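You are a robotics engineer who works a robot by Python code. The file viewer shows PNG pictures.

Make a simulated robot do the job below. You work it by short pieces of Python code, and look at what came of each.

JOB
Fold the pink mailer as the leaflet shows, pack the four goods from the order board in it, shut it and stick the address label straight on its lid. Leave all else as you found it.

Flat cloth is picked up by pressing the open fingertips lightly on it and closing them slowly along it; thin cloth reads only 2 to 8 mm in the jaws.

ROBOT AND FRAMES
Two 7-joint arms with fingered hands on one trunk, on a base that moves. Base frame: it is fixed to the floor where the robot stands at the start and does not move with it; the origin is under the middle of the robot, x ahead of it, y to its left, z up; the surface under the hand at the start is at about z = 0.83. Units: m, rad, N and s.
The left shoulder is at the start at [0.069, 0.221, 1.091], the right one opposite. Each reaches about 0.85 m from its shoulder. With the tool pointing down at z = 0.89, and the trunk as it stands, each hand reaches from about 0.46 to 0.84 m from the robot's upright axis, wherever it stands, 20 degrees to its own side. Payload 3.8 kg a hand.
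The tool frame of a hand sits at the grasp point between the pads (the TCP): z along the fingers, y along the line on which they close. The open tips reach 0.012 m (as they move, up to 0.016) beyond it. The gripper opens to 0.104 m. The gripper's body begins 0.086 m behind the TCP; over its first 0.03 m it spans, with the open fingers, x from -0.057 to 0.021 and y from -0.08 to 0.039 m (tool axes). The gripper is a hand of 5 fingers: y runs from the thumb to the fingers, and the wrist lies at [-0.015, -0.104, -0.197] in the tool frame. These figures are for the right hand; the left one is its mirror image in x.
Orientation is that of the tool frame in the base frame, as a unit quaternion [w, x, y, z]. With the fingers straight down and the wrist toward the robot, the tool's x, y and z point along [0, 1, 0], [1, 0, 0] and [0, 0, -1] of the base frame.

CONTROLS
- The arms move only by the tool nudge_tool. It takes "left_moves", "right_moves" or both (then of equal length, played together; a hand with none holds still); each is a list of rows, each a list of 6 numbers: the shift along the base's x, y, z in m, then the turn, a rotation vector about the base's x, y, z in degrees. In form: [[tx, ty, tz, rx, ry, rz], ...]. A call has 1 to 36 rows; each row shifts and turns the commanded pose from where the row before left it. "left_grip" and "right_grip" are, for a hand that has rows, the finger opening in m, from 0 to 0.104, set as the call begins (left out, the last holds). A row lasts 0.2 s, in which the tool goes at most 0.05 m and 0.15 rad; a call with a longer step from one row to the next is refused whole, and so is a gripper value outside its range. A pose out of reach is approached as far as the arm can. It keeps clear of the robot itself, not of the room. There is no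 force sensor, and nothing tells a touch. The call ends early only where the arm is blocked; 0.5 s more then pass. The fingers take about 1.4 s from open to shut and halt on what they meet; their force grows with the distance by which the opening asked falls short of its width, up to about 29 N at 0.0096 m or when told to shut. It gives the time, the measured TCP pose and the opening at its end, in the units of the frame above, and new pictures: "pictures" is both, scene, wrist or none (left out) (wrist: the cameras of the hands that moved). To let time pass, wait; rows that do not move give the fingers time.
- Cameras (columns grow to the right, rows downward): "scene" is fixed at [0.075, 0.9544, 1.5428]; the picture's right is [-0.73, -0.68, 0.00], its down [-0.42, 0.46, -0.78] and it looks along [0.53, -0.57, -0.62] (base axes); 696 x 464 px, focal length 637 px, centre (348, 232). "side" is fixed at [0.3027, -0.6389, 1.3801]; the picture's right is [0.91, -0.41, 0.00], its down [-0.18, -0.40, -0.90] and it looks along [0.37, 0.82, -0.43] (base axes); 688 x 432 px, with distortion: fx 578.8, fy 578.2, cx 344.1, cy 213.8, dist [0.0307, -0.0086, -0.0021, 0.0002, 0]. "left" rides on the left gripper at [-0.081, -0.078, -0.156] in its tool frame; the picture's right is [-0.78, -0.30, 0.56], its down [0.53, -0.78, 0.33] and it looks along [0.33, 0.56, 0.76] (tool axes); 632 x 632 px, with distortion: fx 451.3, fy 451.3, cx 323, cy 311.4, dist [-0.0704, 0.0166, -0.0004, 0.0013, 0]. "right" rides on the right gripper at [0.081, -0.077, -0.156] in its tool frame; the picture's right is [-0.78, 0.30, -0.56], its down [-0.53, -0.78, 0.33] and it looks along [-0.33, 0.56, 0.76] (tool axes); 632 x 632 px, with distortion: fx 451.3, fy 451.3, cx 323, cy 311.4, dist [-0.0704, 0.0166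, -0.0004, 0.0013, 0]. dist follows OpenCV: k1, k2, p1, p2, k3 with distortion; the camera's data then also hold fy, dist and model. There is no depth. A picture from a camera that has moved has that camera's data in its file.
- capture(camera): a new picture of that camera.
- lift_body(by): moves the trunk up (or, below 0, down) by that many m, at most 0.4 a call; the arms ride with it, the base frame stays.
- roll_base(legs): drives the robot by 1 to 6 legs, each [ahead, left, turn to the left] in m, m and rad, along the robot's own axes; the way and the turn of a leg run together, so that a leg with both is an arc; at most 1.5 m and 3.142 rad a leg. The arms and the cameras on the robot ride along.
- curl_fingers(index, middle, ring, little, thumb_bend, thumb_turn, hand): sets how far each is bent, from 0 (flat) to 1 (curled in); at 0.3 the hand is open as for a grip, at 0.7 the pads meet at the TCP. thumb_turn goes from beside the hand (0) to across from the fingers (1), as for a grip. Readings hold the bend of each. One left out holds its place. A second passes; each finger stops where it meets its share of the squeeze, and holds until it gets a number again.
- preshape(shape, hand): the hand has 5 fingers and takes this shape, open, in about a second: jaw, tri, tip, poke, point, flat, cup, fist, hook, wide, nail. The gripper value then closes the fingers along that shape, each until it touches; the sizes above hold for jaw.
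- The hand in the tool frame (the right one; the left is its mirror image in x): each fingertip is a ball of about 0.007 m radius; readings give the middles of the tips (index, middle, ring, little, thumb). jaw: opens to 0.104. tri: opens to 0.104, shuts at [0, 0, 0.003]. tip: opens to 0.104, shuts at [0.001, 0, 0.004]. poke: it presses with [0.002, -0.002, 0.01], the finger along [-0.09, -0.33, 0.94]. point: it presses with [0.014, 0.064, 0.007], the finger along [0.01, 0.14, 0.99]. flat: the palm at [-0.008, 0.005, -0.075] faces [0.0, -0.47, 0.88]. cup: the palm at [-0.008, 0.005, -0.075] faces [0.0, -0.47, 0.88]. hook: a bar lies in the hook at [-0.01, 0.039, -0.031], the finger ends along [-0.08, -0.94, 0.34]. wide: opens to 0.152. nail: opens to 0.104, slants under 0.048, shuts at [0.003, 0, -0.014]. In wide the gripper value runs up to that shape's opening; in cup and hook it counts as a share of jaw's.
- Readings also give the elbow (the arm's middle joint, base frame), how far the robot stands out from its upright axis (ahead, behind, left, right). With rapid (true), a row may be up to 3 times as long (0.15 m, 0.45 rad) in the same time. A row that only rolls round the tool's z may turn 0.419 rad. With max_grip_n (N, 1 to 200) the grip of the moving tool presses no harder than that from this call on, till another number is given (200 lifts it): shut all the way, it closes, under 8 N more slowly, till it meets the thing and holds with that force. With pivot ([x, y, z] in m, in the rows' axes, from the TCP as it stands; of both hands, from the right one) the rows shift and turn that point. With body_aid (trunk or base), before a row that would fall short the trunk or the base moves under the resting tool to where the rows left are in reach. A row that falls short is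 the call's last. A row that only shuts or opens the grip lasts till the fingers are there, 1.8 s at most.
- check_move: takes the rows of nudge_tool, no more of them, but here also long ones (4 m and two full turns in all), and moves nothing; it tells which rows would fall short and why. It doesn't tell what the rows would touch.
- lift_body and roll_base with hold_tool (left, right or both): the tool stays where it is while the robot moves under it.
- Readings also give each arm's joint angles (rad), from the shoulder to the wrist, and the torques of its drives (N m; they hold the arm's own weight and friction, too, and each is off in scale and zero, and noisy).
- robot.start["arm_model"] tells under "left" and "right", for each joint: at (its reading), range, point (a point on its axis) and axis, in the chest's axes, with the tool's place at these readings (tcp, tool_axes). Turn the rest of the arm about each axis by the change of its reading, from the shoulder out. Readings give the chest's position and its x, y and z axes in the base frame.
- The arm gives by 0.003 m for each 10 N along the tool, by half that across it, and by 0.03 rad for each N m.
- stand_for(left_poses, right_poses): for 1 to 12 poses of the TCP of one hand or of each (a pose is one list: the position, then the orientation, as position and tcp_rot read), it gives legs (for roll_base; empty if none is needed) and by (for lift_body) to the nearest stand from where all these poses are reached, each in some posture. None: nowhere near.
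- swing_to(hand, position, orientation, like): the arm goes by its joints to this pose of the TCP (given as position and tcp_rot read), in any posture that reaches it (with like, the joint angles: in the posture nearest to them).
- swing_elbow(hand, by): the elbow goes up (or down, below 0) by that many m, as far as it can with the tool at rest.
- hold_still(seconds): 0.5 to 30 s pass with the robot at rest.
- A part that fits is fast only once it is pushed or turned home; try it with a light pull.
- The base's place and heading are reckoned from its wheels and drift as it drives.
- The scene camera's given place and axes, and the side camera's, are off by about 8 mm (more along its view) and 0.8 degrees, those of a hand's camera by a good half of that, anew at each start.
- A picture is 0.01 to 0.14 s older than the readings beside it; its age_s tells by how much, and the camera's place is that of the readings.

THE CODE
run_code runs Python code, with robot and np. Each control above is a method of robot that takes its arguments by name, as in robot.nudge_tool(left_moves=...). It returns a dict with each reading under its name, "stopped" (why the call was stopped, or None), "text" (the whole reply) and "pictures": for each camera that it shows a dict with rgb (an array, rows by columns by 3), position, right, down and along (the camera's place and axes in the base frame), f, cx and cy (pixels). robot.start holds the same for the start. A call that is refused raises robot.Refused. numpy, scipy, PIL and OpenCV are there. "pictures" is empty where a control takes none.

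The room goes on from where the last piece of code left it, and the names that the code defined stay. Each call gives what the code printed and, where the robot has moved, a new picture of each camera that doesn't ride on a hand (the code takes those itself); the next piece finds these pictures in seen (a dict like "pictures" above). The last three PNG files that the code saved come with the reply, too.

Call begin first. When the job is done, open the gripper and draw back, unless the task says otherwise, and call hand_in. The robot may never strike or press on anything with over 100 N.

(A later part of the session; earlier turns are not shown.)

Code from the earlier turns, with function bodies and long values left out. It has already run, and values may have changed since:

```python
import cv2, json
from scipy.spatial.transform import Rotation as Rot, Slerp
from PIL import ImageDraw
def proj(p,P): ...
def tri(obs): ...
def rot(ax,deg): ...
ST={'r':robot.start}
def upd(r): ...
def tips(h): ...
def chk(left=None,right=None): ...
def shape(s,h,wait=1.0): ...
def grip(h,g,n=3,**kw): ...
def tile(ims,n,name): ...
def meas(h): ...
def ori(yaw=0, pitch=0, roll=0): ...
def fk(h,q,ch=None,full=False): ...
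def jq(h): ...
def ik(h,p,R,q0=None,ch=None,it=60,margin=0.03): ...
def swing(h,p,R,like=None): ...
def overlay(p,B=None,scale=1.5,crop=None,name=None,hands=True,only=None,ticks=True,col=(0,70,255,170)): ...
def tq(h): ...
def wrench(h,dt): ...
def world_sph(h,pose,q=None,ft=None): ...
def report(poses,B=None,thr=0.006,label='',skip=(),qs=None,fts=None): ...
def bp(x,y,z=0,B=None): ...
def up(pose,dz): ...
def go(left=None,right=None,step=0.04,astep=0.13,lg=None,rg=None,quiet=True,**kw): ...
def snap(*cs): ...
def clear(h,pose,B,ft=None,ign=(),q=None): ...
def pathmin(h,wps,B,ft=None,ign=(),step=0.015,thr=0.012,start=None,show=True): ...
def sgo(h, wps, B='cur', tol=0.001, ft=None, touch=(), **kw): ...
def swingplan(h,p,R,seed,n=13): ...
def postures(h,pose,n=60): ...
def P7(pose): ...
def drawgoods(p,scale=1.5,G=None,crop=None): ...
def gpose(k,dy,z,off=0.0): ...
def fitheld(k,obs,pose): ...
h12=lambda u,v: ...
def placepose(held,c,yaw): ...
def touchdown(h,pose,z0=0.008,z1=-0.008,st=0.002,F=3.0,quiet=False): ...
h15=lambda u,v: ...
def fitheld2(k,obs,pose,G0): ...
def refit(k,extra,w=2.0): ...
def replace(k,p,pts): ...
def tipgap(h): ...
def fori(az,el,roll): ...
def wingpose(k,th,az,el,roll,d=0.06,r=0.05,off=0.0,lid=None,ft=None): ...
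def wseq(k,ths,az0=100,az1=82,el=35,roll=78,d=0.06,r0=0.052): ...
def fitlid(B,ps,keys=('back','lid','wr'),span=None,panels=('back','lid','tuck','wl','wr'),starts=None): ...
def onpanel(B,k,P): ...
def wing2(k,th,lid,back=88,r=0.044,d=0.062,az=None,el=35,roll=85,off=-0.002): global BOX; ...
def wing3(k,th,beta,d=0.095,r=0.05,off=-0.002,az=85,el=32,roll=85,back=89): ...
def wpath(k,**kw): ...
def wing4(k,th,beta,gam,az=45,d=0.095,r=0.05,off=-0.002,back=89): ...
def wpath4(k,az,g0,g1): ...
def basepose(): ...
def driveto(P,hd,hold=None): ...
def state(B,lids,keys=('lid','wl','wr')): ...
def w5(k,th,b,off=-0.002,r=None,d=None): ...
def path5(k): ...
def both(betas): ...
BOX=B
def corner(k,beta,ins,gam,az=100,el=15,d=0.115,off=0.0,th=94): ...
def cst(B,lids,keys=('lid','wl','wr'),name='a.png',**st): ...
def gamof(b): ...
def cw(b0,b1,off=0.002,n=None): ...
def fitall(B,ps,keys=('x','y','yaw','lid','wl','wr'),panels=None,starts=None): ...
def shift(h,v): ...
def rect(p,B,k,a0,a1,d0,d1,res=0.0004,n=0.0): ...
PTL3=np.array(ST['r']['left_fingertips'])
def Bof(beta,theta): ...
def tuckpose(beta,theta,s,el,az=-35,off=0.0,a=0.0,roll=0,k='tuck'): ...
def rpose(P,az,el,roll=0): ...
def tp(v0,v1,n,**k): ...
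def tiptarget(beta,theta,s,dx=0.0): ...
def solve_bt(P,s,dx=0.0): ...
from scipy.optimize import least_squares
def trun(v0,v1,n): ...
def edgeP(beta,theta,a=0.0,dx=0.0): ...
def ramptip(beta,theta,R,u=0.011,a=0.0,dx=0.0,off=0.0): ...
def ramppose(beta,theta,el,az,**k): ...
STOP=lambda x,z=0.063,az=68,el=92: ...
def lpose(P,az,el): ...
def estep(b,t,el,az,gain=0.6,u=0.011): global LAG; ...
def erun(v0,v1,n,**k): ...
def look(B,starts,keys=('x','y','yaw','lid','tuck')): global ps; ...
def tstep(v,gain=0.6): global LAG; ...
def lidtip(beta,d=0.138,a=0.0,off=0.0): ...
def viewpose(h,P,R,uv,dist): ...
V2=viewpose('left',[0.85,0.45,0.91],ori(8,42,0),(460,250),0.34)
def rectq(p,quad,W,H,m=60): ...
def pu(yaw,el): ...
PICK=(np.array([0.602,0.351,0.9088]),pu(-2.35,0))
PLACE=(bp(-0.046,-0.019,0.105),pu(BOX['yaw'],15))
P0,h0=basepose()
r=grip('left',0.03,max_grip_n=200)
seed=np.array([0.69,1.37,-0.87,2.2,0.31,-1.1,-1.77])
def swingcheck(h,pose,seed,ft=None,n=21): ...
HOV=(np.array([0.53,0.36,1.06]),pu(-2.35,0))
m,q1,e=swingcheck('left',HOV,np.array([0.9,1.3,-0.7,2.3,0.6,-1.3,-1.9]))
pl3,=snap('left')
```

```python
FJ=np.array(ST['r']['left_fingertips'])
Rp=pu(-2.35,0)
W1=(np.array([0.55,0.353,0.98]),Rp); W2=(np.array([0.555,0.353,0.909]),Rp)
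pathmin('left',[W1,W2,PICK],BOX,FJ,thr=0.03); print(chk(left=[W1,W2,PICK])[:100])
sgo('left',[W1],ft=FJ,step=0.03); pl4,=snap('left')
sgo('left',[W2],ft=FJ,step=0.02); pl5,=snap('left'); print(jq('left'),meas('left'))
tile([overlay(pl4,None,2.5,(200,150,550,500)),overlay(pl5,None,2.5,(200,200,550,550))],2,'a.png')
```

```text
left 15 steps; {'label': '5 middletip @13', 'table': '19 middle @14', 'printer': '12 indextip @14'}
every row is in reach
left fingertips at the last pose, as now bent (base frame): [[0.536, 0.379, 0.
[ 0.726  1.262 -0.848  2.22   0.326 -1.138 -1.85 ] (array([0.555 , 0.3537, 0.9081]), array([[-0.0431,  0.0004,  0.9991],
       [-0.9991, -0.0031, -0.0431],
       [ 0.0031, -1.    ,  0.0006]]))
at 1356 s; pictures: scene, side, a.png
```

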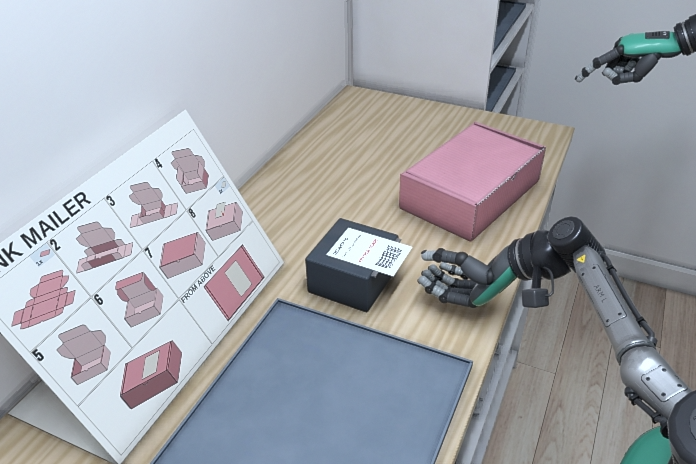

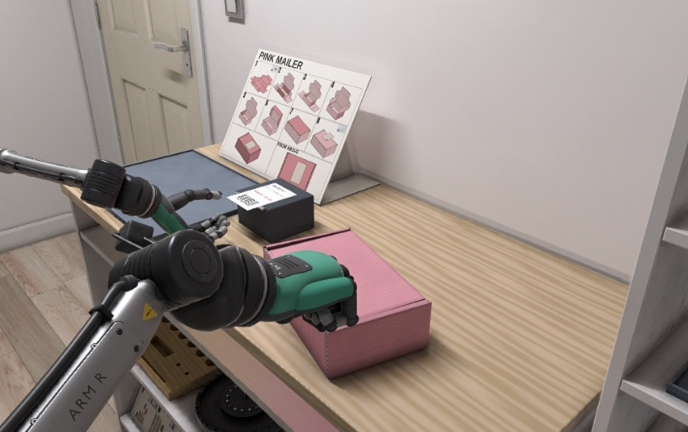

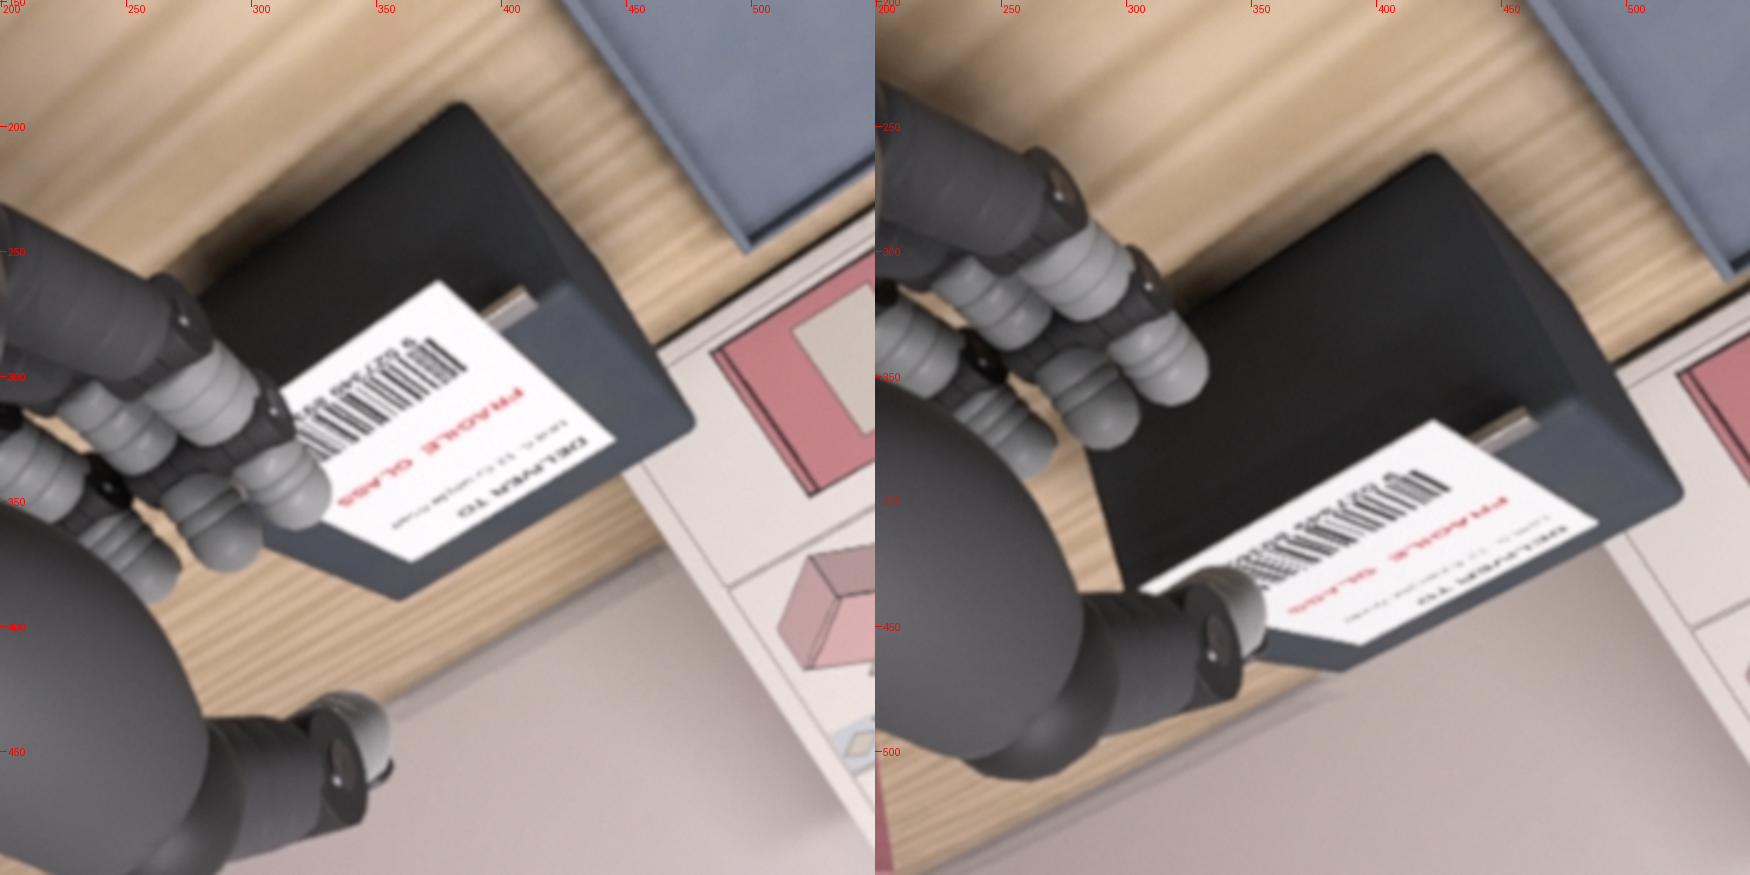

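```python
def px(x,y,s,x0,y0): return ((x+0.5)/s-0.5+x0,(y+0.5)/s-0.5+y0)
a3=lambda x,y:px(x,y,1.5,0,0); a4=lambda x,y:px(x,y,2.5,200,150); a5=lambda x,y:px(x-875,y,2.5,200,200)
C={'nearL':[(pl3,a3(511,296)),(pl4,a4(438,279)),(pl5,a5(1433,419))],'farL':[(pl3,a3(613,398)),(pl4,a4(617,439)),(pl5,a5(1600,522))],'farR':[(pl3,a3(511,467)),(pl4,a4(412,563)),(pl5,a5(1361,645))],'nearR':[(pl3,a3(394,387)),(pl5,a5(1137,586))],'barfrontL':[(pl3,a3(554,307)),(pl4,a4(527,292)),(pl5,a5(1528,414))]}
for k,v in C.items(): print(k,tri(v))
print('fingertips predicted px',np.round((proj(pl5,tips('left'))-[200,200]+0.5)*2.5-0.5+[875,0]))
```

```text
nearL (array([0.5951, 0.3864, 0.9063]), [array([ 0.3, -0.4]), array([0.3, 0.3]), array([-0.8,  0.1])])
farL (array([0.7089, 0.3828, 0.9067]), [array([ 0.5, -0.5]), array([0.4, 0.3]), array([-1.1,  0.3])])
farR (array([0.7066, 0.3064, 0.9067]), [array([ 0.6, -0.4]), array([0.2, 0.3]), array([-1. ,  0.2])])
nearR (array([0.5947, 0.3121, 0.9047]), [array([ 1.6, -0.4]), array([-2.3,  0.6])])
barfrontL (array([0.6198, 0.3971, 0.9053]), [array([ 1.3, -0.7]), array([-0.5,  0.2]), array([-1.3,  0.8])])
fingertips predicted px [[1180.  353.]
 [1107.  400.]
 [1024.  437.]
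 [ 919.  451.]
 [1230.  597.]]
at 1356 s; pictures: none, as the robot has not moved
```

```python
Rp=pu(-1.9,0); PICK=(np.array([0.6015,0.3498,0.9062]),Rp)
go(left=[(np.array([0.575,0.3505,0.9062]),Rp)],step=0.01)
go(left=[PICK],step=0.006); print(meas('left')[0])
r=grip('left',0.012); print(r['left_fingertips'],r['left_finger_gap'],np.round(tips('left'),4))
pl6,ps6,pd6=snap('left','scene','side')
tile([overlay(pl6,None,2.5,(200,250,550,550)),overlay(ps6,None,6,(330,200,476,325)),overlay(pd6,None,6,(170,150,316,275))],2,'a.png')
```

```text
[0.603  0.3503 0.9066]
[[-0.0056, 0.012, 0.004], [0.0109, 0.0137, 0.0035], [0.0276, 0.0143, 0.0003], [0.0435, 0.0153, -0.0116], [-0.0003, -0.0123, 0.0018]] 0.0136 [[0.6072 0.3555 0.8945]
 [0.6061 0.339  0.8928]
 [0.6023 0.3224 0.8923]
 [0.5898 0.307  0.8914]
 [0.6048 0.3504 0.9188]]
at 1359 s; pictures: scene, side, a.png
```

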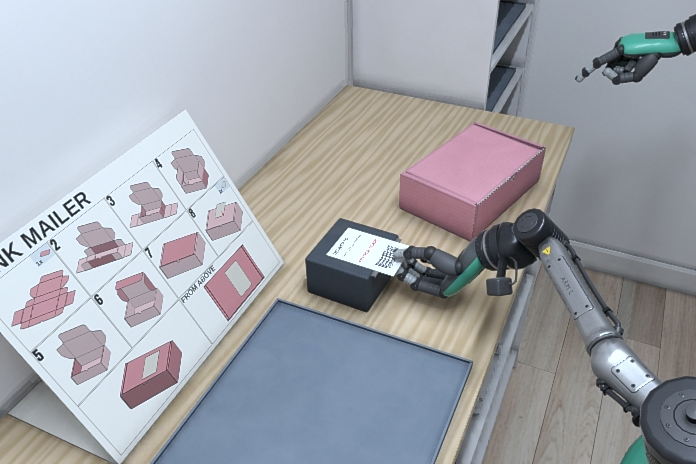

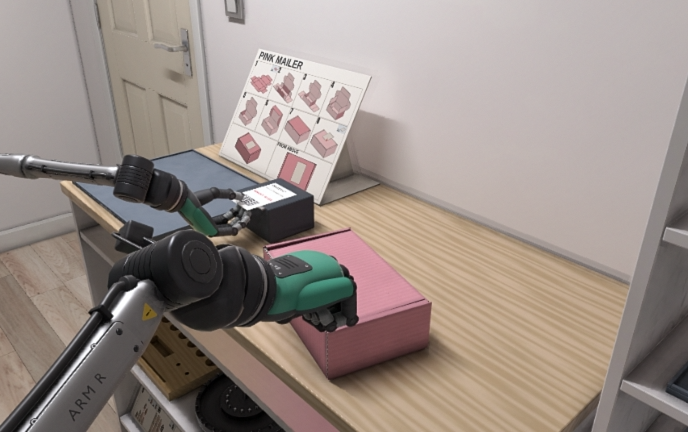

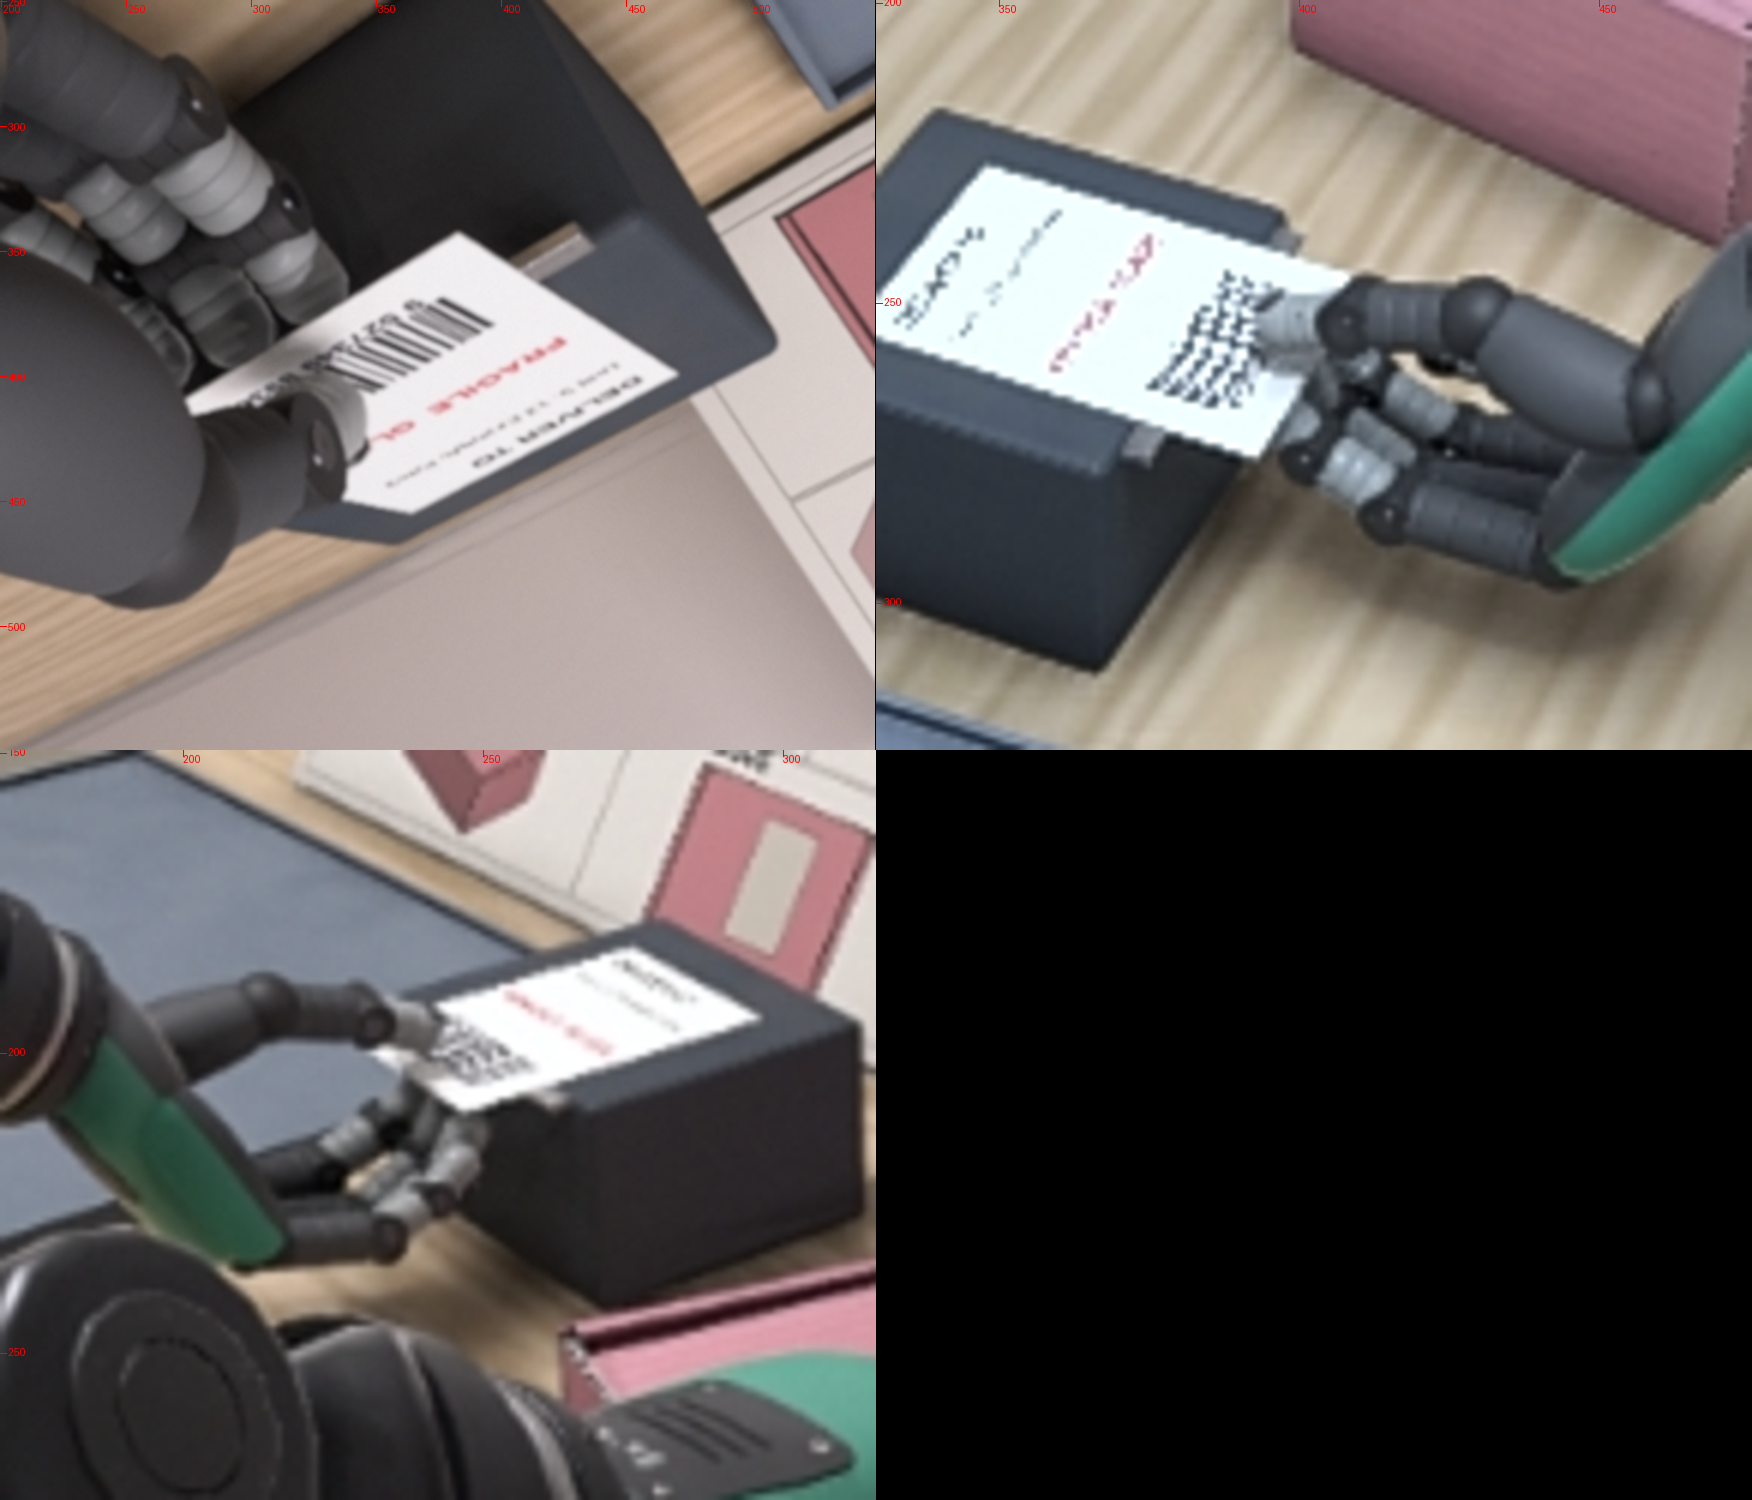

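```python
t0=tq('left')
r=grip('left',0.0,n=1,max_grip_n=7.5); r=upd(robot.hold_still(seconds=1.5)); print(r['left_fingertips'],r['left_finger_gap'],meas('left')[0],np.round(wrench('left',tq('left')-t0),1))
pl6,ps6,pd6=snap('left','scene','side')
tile([overlay(pl6,None,2.5,(200,250,550,550)),overlay(ps6,None,6,(330,200,476,325))],2,'a.png')
```

```text
[[-0.0065, 0.005, 0.0049], [0.0113, 0.0029, 0.0041], [0.0272, 0.0015, 0.0009], [0.0431, 0.0012, -0.0132], [-0.0009, -0.0071, 0.0024]] 0.0002 [0.6027 0.3501 0.9067] [ 0.3 -0.   0.4]
at 1362 s; pictures: scene, side, a.png
```

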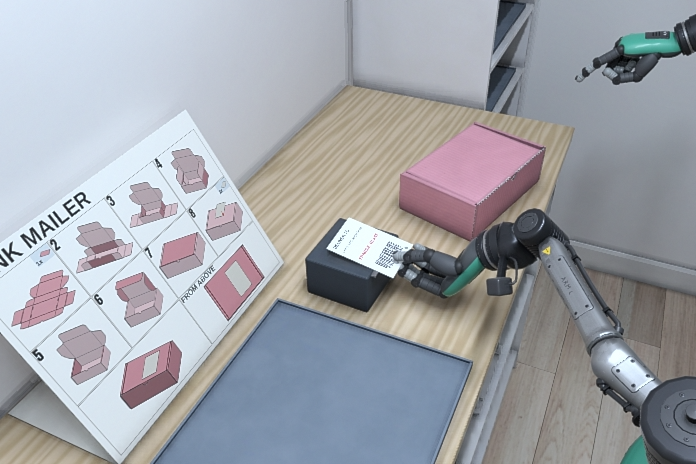

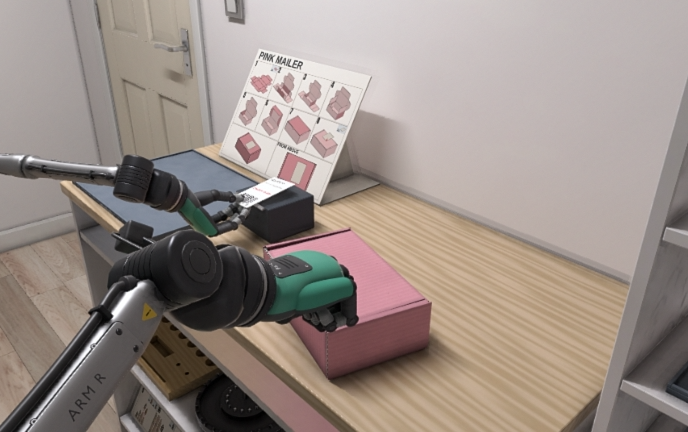

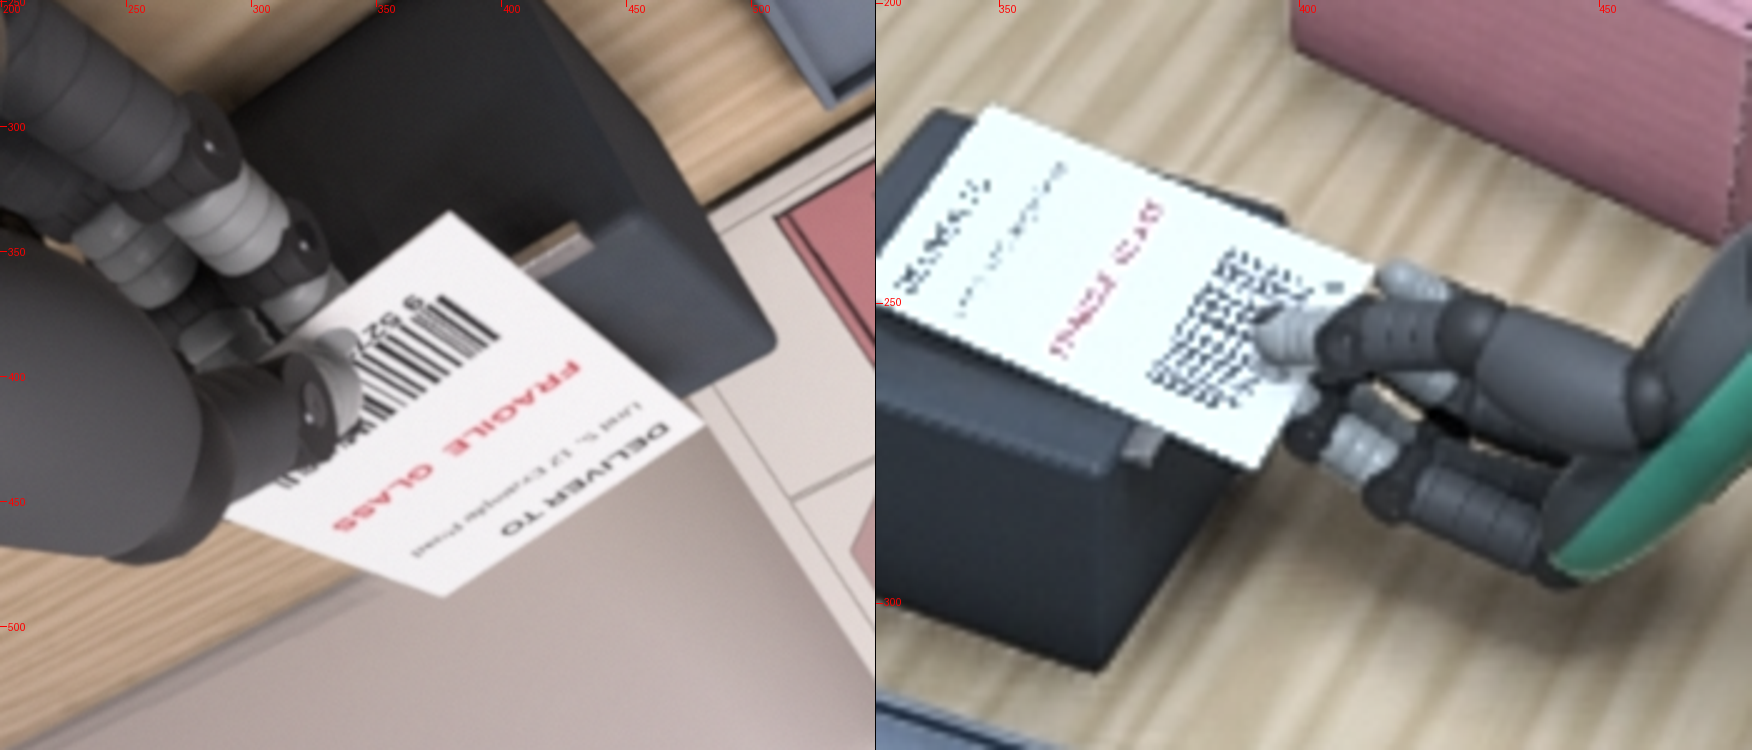

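```python
go(left=[shift('left',[-0.003,0,0.015]),shift('left',[-0.015,0,0.075])],step=0.01)
upd(robot.hold_still(seconds=1.0))
pl7,ps7,pd7=snap('left','scene','side'); print(ST['r']['left_fingertips'])
tile([overlay(pl7,None,3.5,(260,300,510,520)),overlay(ps7,None,6,(335,170,481,295)),overlay(pd7,None,6,(170,110,316,235))],2,'a.png')
```

```text
[[-0.0065, 0.005, 0.0049], [0.0103, 0.0027, 0.0037], [0.0275, 0.0002, -0.0001], [0.0431, 0.0012, -0.0132], [-0.0009, -0.0071, 0.0024]]
at 1365 s; pictures: scene, side, a.png
```

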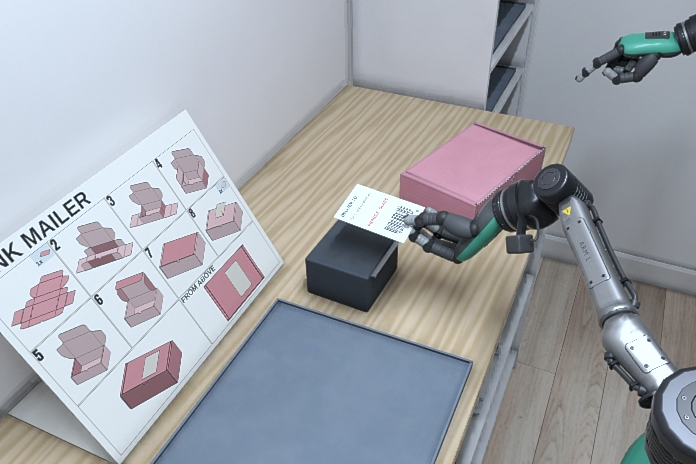

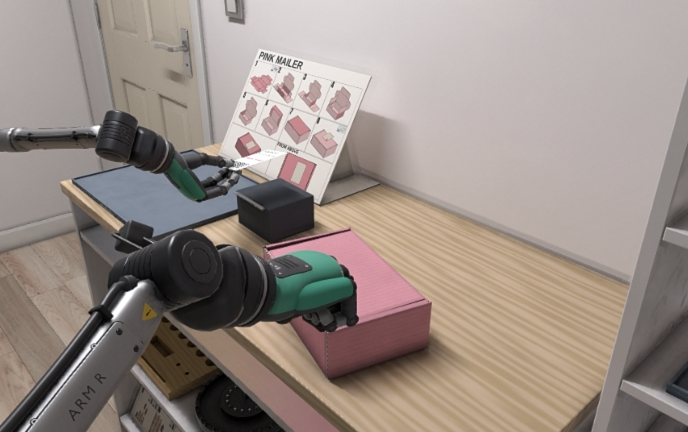

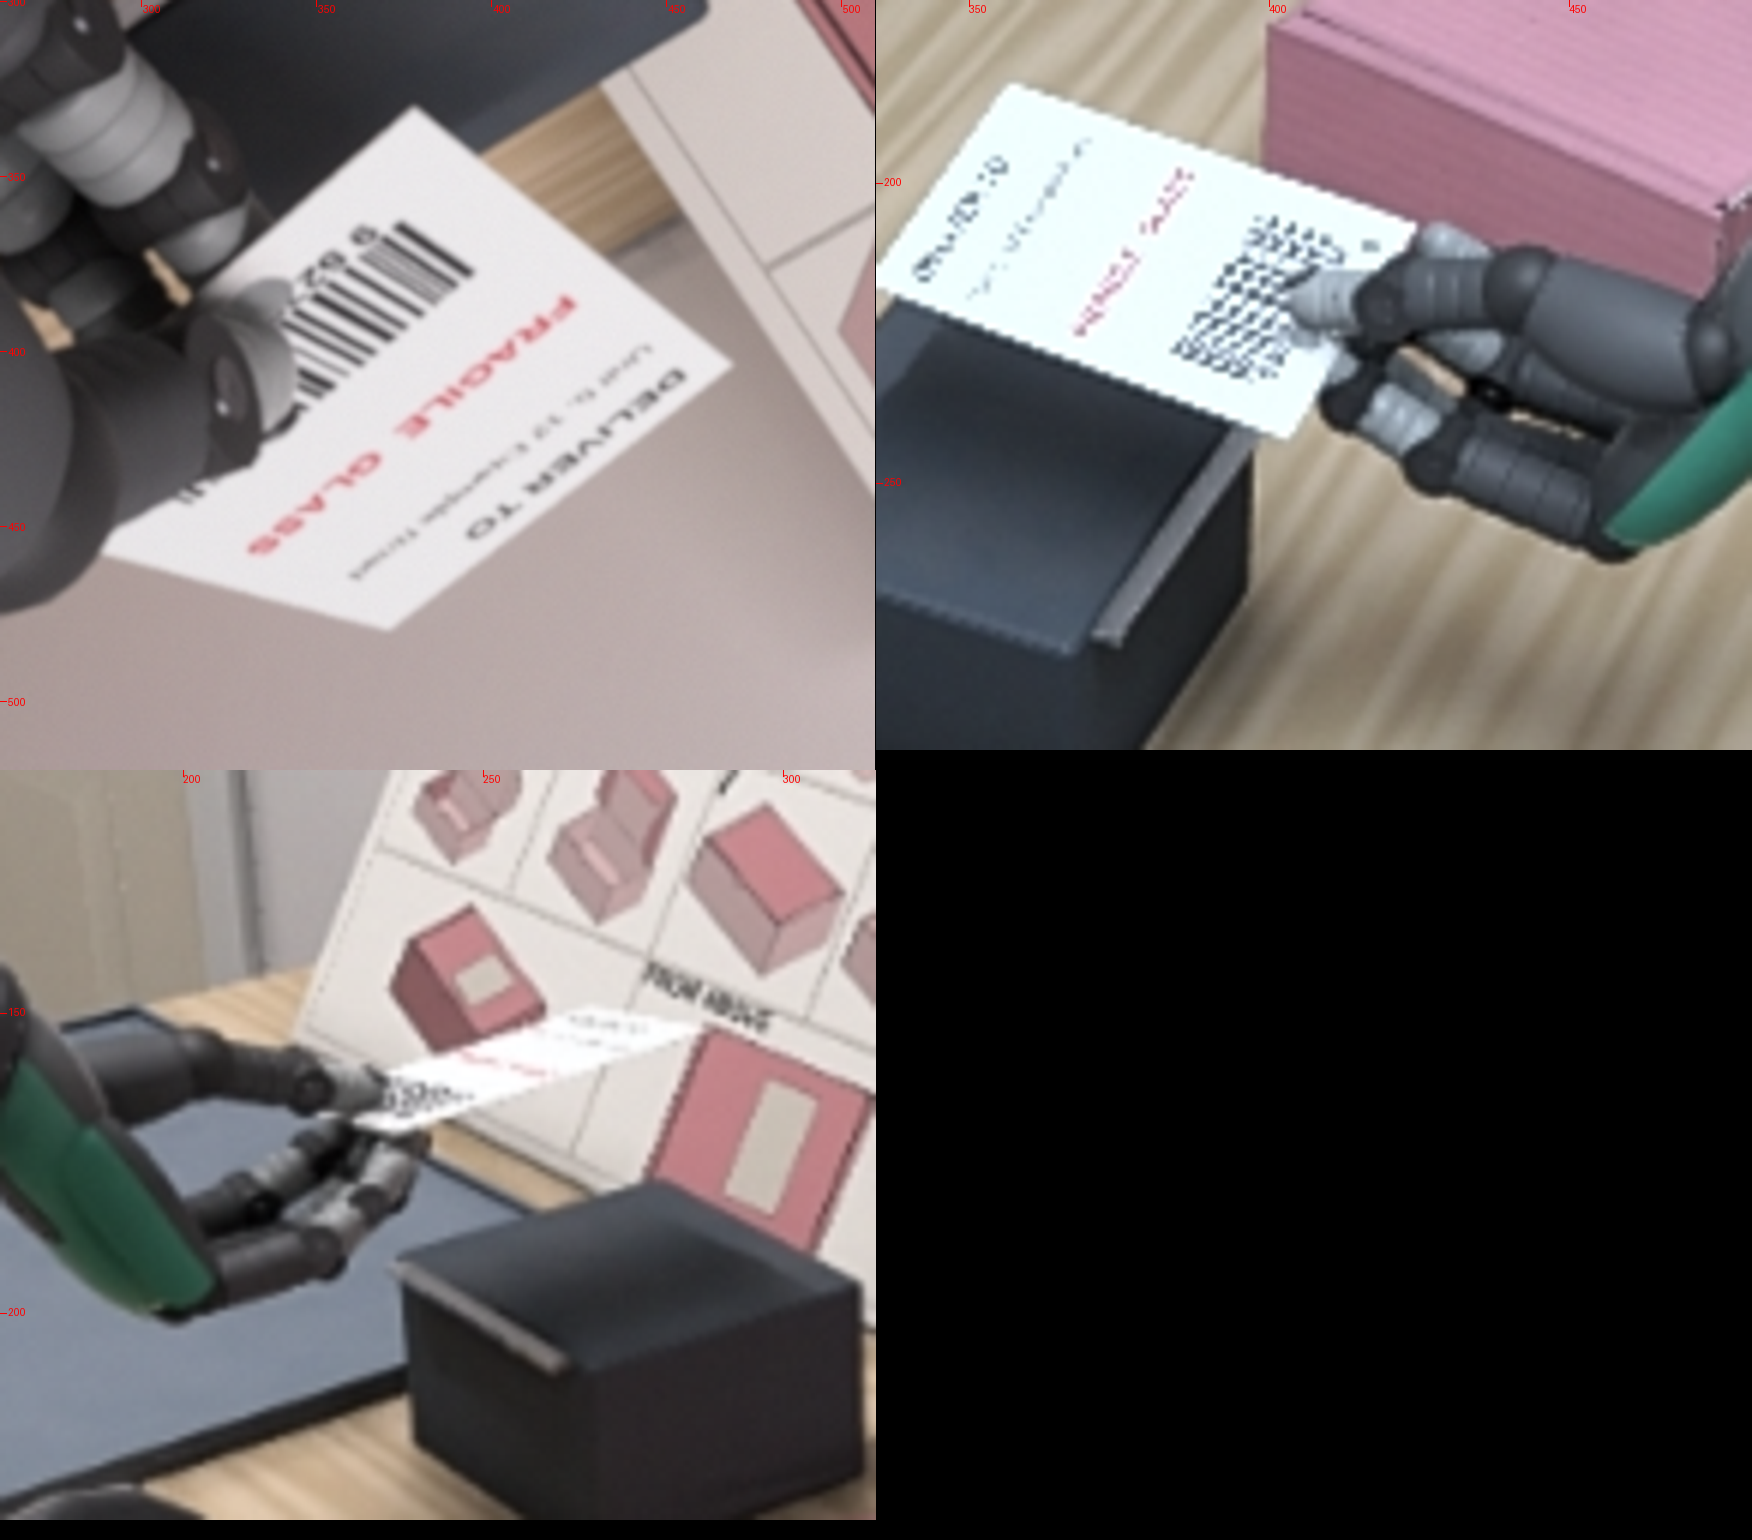

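```python
LBL,LBW=0.1142,0.0762
LC=np.array([[0,LBW/2,0],[LBL,LBW/2,0],[LBL,-LBW/2,0],[0,-LBW/2,0]])  # nearL farL farR nearR ; label frame: x to far end, y left, z up
def lcorn(L): return L[0]+LC@L[1].T
def fitlabel(ps,L0,it=(7,4,2.5),prior=0.0,show=True):
    # edge fit: white label against darker surroundings
    L=L0
    for w in it:
        obs=[]
        Cn=lcorn(L)
        for p in ps:
            g=cv2.GaussianBlur(p['rgb'].astype(np.float32)[:,:,1:].mean(2),(0,0),0.7); cen=proj(p,Cn.mean(0)[None])[0]
            U=np.vstack([LC[i]+(LC[(i+1)%4]-LC[i])*u for i in range(4) for u in np.linspace(0.04,0.96,24)]); Tn=np.vstack([(LC[(i+1)%4]-LC[i]) for i in range(4) for u in range(24)])
            P=L[0]+U@L[1].T; uv=proj(p,P); t=proj(p,P+0.01*Tn@L[1].T)-uv
            ins=proj(p,L[0]+(U*0.93+0.07*LC.mean(0))@L[1].T); white=np.percentile(cv2.remap(g,np.nan_to_num(ins[:,:1]).astype(np.float32),np.nan_to_num(ins[:,1:]).astype(np.float32),cv2.INTER_LINEAR),80)
            for k in range(len(U)):
                if np.isnan(uv[k]).any() or uv[k].min()<10 or uv[k,0]>g.shape[1]-10 or uv[k,1]>g.shape[0]-10: continue
                n=np.array([t[k,1],-t[k,0]]); n/=np.linalg.norm(n)
                if n@(uv[k]-cen)<0: n=-n
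                s=np.arange(-w-2,w+2.01,0.25); Q=(uv[k]+s[:,None]*n).astype(np.float32); v=cv2.remap(g,Q[:,:1],Q[:,1:],cv2.INTER_LINEAR)[:,0]
                d=v[:-8]-v[8:]; j=int(d.argmax())
                if d[j]<14 or j==0 or j==len(d)-1 or v[max(0,j-2)]<0.9*white: continue
                # skip samples hidden behind a hand
                o=np.array(p['position']); r_=P[k]-o; dist=np.linalg.norm(r_); r_/=dist; S=p['sph']; al=(S[:,:3]-o)@r_; perp=np.linalg.norm(S[:,:3]-o-al[:,None]*r_,axis=1)
                if ((al>0.05)&(al<dist-0.003)&(perp<S[:,3]+0.002)).any(): continue
                obs.append((p,U[k],uv[k]+s[j+4]*n,n))
        def mk(v): return (L[0]+v[:3]*0.001,Rot.from_rotvec(v[3:]*0.01).as_matrix()@L[1])
        G=[(p,np.array([o[1] for o in obs if o[0] is p]),np.array([o[2] for o in obs if o[0] is p]),np.array([o[3] for o in obs if o[0] is p])) for p in ps if any(o[0] is p for o in obs)]
        def res(v):
            M=mk(v); return np.concatenate([((proj(p,M[0]+U@M[1].T)-q)*n).sum(1) for p,U,q,n in G]+[v*max(prior,0.02)])
        r=least_squares(res,np.zeros(6),loss='soft_l1',f_scale=0.4); L=mk(r.x)
    if show: print('label fit: n',[len(g[1]) for g in G],'rms px %.2f'%np.sqrt(np.mean(r.fun[:-6]**2)))
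    return L
def ypr(R): return np.round(Rot.from_matrix(R).as_euler('ZYX',degrees=True),2)
a7=lambda x,y:np.array(px(x,y,3.5,260,300)); obsC=np.array([a7(415,105),a7(733,366),a7(388,631)])
p_,R_=meas('left'); L0=(p_+np.array([-0.008,0,0]),rot('z',-2)@rot('y',-8)@rot('x',-8))
mk=lambda v:(L0[0]+v[:3]*0.001,Rot.from_rotvec(v[3:]*0.01).as_matrix()@L0[1])
r=least_squares(lambda v:np.r_[(proj(pl7,lcorn(mk(v))[:3])-obsC).ravel(),0.05*v],np.zeros(6)); L1=mk(r.x); print(L1[0],ypr(L1[1]))
L1=fitlabel([pl7],L1); print(L1[0],ypr(L1[1]))
def intool(h,L): p,R=meas(h); return (R.T@(L[0]-p),R.T@L[1])
LT=intool('left',L1); print('in tool',LT[0],np.round(LT[1],3))
print('tips in label frame',np.round((tips('left')-L1[0])@L1[1],4))
def drawlab(im,p,L,scale,x0=0,y0=0,col=(0,255,0,200)):
    d=ImageDraw.Draw(im,'RGBA'); Cn=lcorn(L) if isinstance(L,tuple) else L
    for a,b in zip(Cn,np.roll(Cn,-1,0)):
        uv=(proj(p,np.linspace(a,b,6))+0.5-[x0,y0])*scale-0.5
        if not np.isnan(uv).any(): d.line([tuple(q) for q in uv],fill=col)
    return im
tile([drawlab(overlay(pl7,None,3.5,(260,300,510,520)),pl7,L1,3.5,260,300),drawlab(overlay(ps7,None,6,(325,170,471,295)),ps7,L1,6,325,170),drawlab(overlay(pd7,None,6,(170,110,316,235)),pd7,L1,6,170,110)],2,'a.png')
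```

```text
[0.5816 0.3478 0.9823] [ -3.1   -4.41 -10.84]
label fit: n [68] rms px 0.13
[0.5804 0.3481 0.9831] [ -3.01  -4.06 -10.9 ]
in tool [ 0.0029 -0.0014 -0.0078] [[ 0.022 -0.982 -0.188]
 [-0.072  0.186 -0.98 ]
 [ 0.997  0.035 -0.067]]
tips in label frame [[ 0.012   0.0108 -0.0054]
 [ 0.0114 -0.0061 -0.0062]
 [ 0.0081 -0.0236 -0.0067]
 [-0.0047 -0.0392 -0.0098]
 [ 0.0105  0.003   0.0056]]
at 1365 s; pictures: a.png
```

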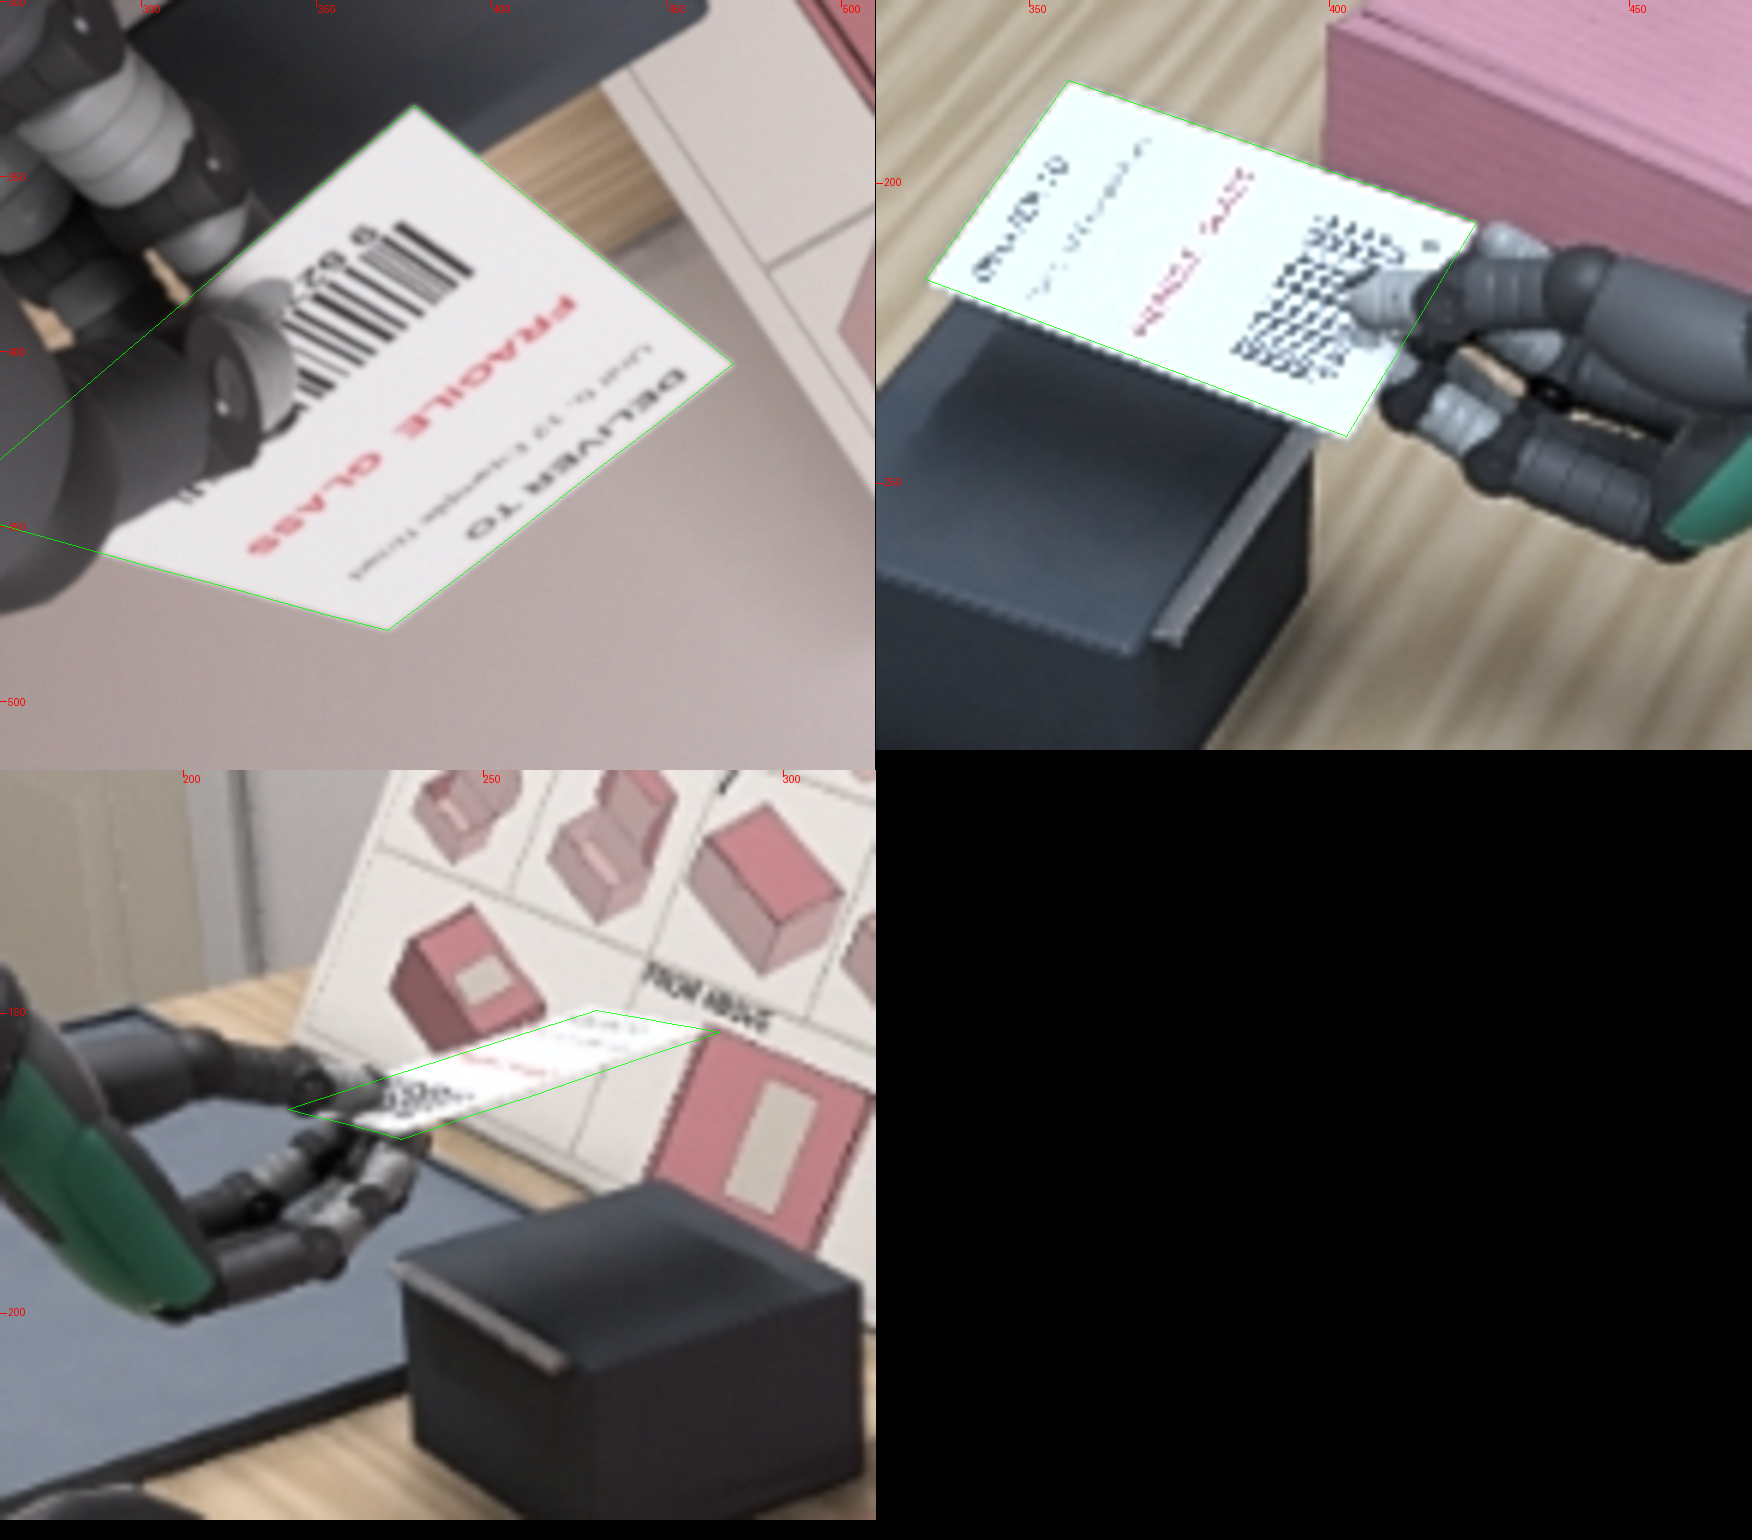

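```python
FP=np.array(ST['r']['left_fingertips']); FO=np.array([[-0.0056,0.012,0.004],[0.0109,0.0137,0.0035],[0.0276,0.0143,0.0003],[0.0435,0.0153,-0.0116],[-0.0003,-0.0123,0.0018]])
ZL=0.0745
def labtarget(alpha,h,xf=0.058,y=-0.019,B=None):
    B=B or BOX; R=rot('z',B['yaw'])@rot('y',alpha); far=bp(xf,y,ZL+h,B); return (far-R@np.array([LBL,0,0]),R)
def handfor(L): R=L[1]@LT[1].T; return (L[0]-R@LT[0],R)
Bc=dict(BOX,z=BOX['z']-0.002)
for al in(16,19,22,25):
    H=handfor(labtarget(al,0)); qs={'left':np.array([1.53,0.39,-1.48,1.94,0.74,-1.58,-1.68])}
    report({'left':H},Bc,fts={'left':FO},thr=0.012,label='alpha %d open'%al,qs=qs); print('    ',np.round(qs['left'],2))
H1=handfor(labtarget(21,0.04))
Lw=[(np.array([0.56,0.20,1.02]),handfor(labtarget(12,0.04))[1]),H1]
pathmin('left',Lw,BOX,FP,thr=0.03); print(chk(left=Lw+[handfor(labtarget(21,0.0))])[:200])
```

```text
alpha 16 open L/front:index 5,middle -6,ring -5,little 2 | L/lid:index 5,indextip 11,middle -7,middletip 7,ring -6,ringtip 4,little 5,littletip 4 | L/tuck:index 6,middle -6,ring -3,little 6,littletip 10
     [ 1.62  0.25 -1.5   1.57  0.85 -1.58 -1.97]
alpha 19 open L/front:index 12,middle -3,ring -1,little 10 | L/lid:index 12,middle -1,middletip 12,ring 1,ringtip 10,little 12,littletip 11 | L/tuck:middle 0,ring 3
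     [ 1.63  0.24 -1.48  1.53  0.92 -1.6  -2.01]
alpha 22 open L/front:middle 4,ring 6 | L/lid:middle 6,ring 8 | L/tuck:middle 7,ring 9
     [ 1.65  0.22 -1.46  1.48  0.97 -1.62 -2.05]
alpha 25 open L/front:middle 11
     [ 1.66  0.2  -1.44  1.43  1.03 -1.64 -2.1 ]
left 24 steps; {}
every row is in reach
left fingertips at the last pose, as now bent (base frame): [[0.571, 0.047, 0.942], [0.571, 0.031, 0.941], [0.569, 0.013, 0.942], [0.557, -0.003, 0.943], [0.575, 0.04, 0.952]]
at 1365 s; pictures: scene, side
```

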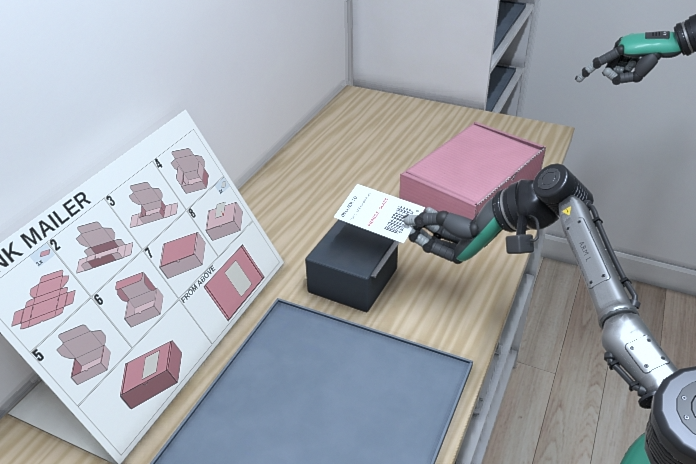

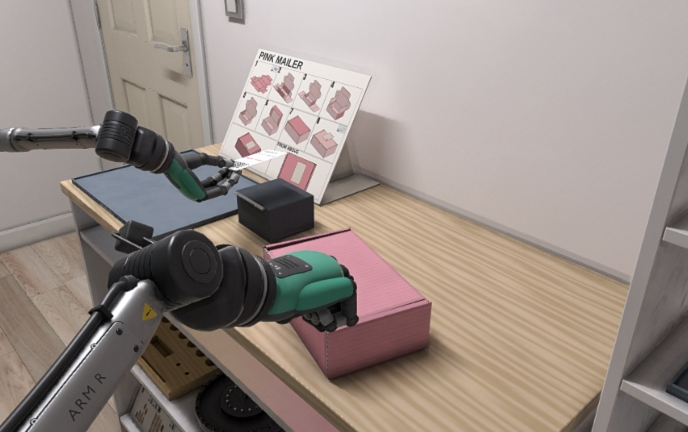

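```python
H1=handfor(labtarget(22,0.035)); Lw=[(np.array([0.56,0.20,1.02]),handfor(labtarget(12,0.04))[1]),H1]
go(left=Lw,step=0.02,astep=0.05); print(jq('left'),ST['r']['left_fingertips'])
def labnow(): p,R=meas('left'); return (p+R@LT[0],R@LT[1])
ps=snap('left','right','scene','side')
L2=fitlabel([ps[0]],labnow()); print(intool('left',L2)[0],LT[0],np.degrees(Rot.from_matrix(intool('left',L2)[1]@LT[1].T).as_rotvec()))
tile([drawlab(overlay(p,Bc,1.3,only=('lid','pl','pr','front')),p,L2,1.3) for p in ps[:2]],2,'a.png')
```

```text
[ 1.492  0.161 -1.182  1.47   0.766 -1.799 -2.194] [[-0.0065, 0.005, 0.0049], [0.0103, 0.0027, 0.0037], [0.0275, 0.0002, -0.0001], [0.0431, 0.0012, -0.0132], [-0.0009, -0.0071, 0.0024]]
label fit: n [70] rms px 0.13
[ 0.0023 -0.0011 -0.0074] [ 0.0029 -0.0014 -0.0078] [-0.5352 -0.0215 -0.0526]
at 1369 s; pictures: scene, side, a.png
```

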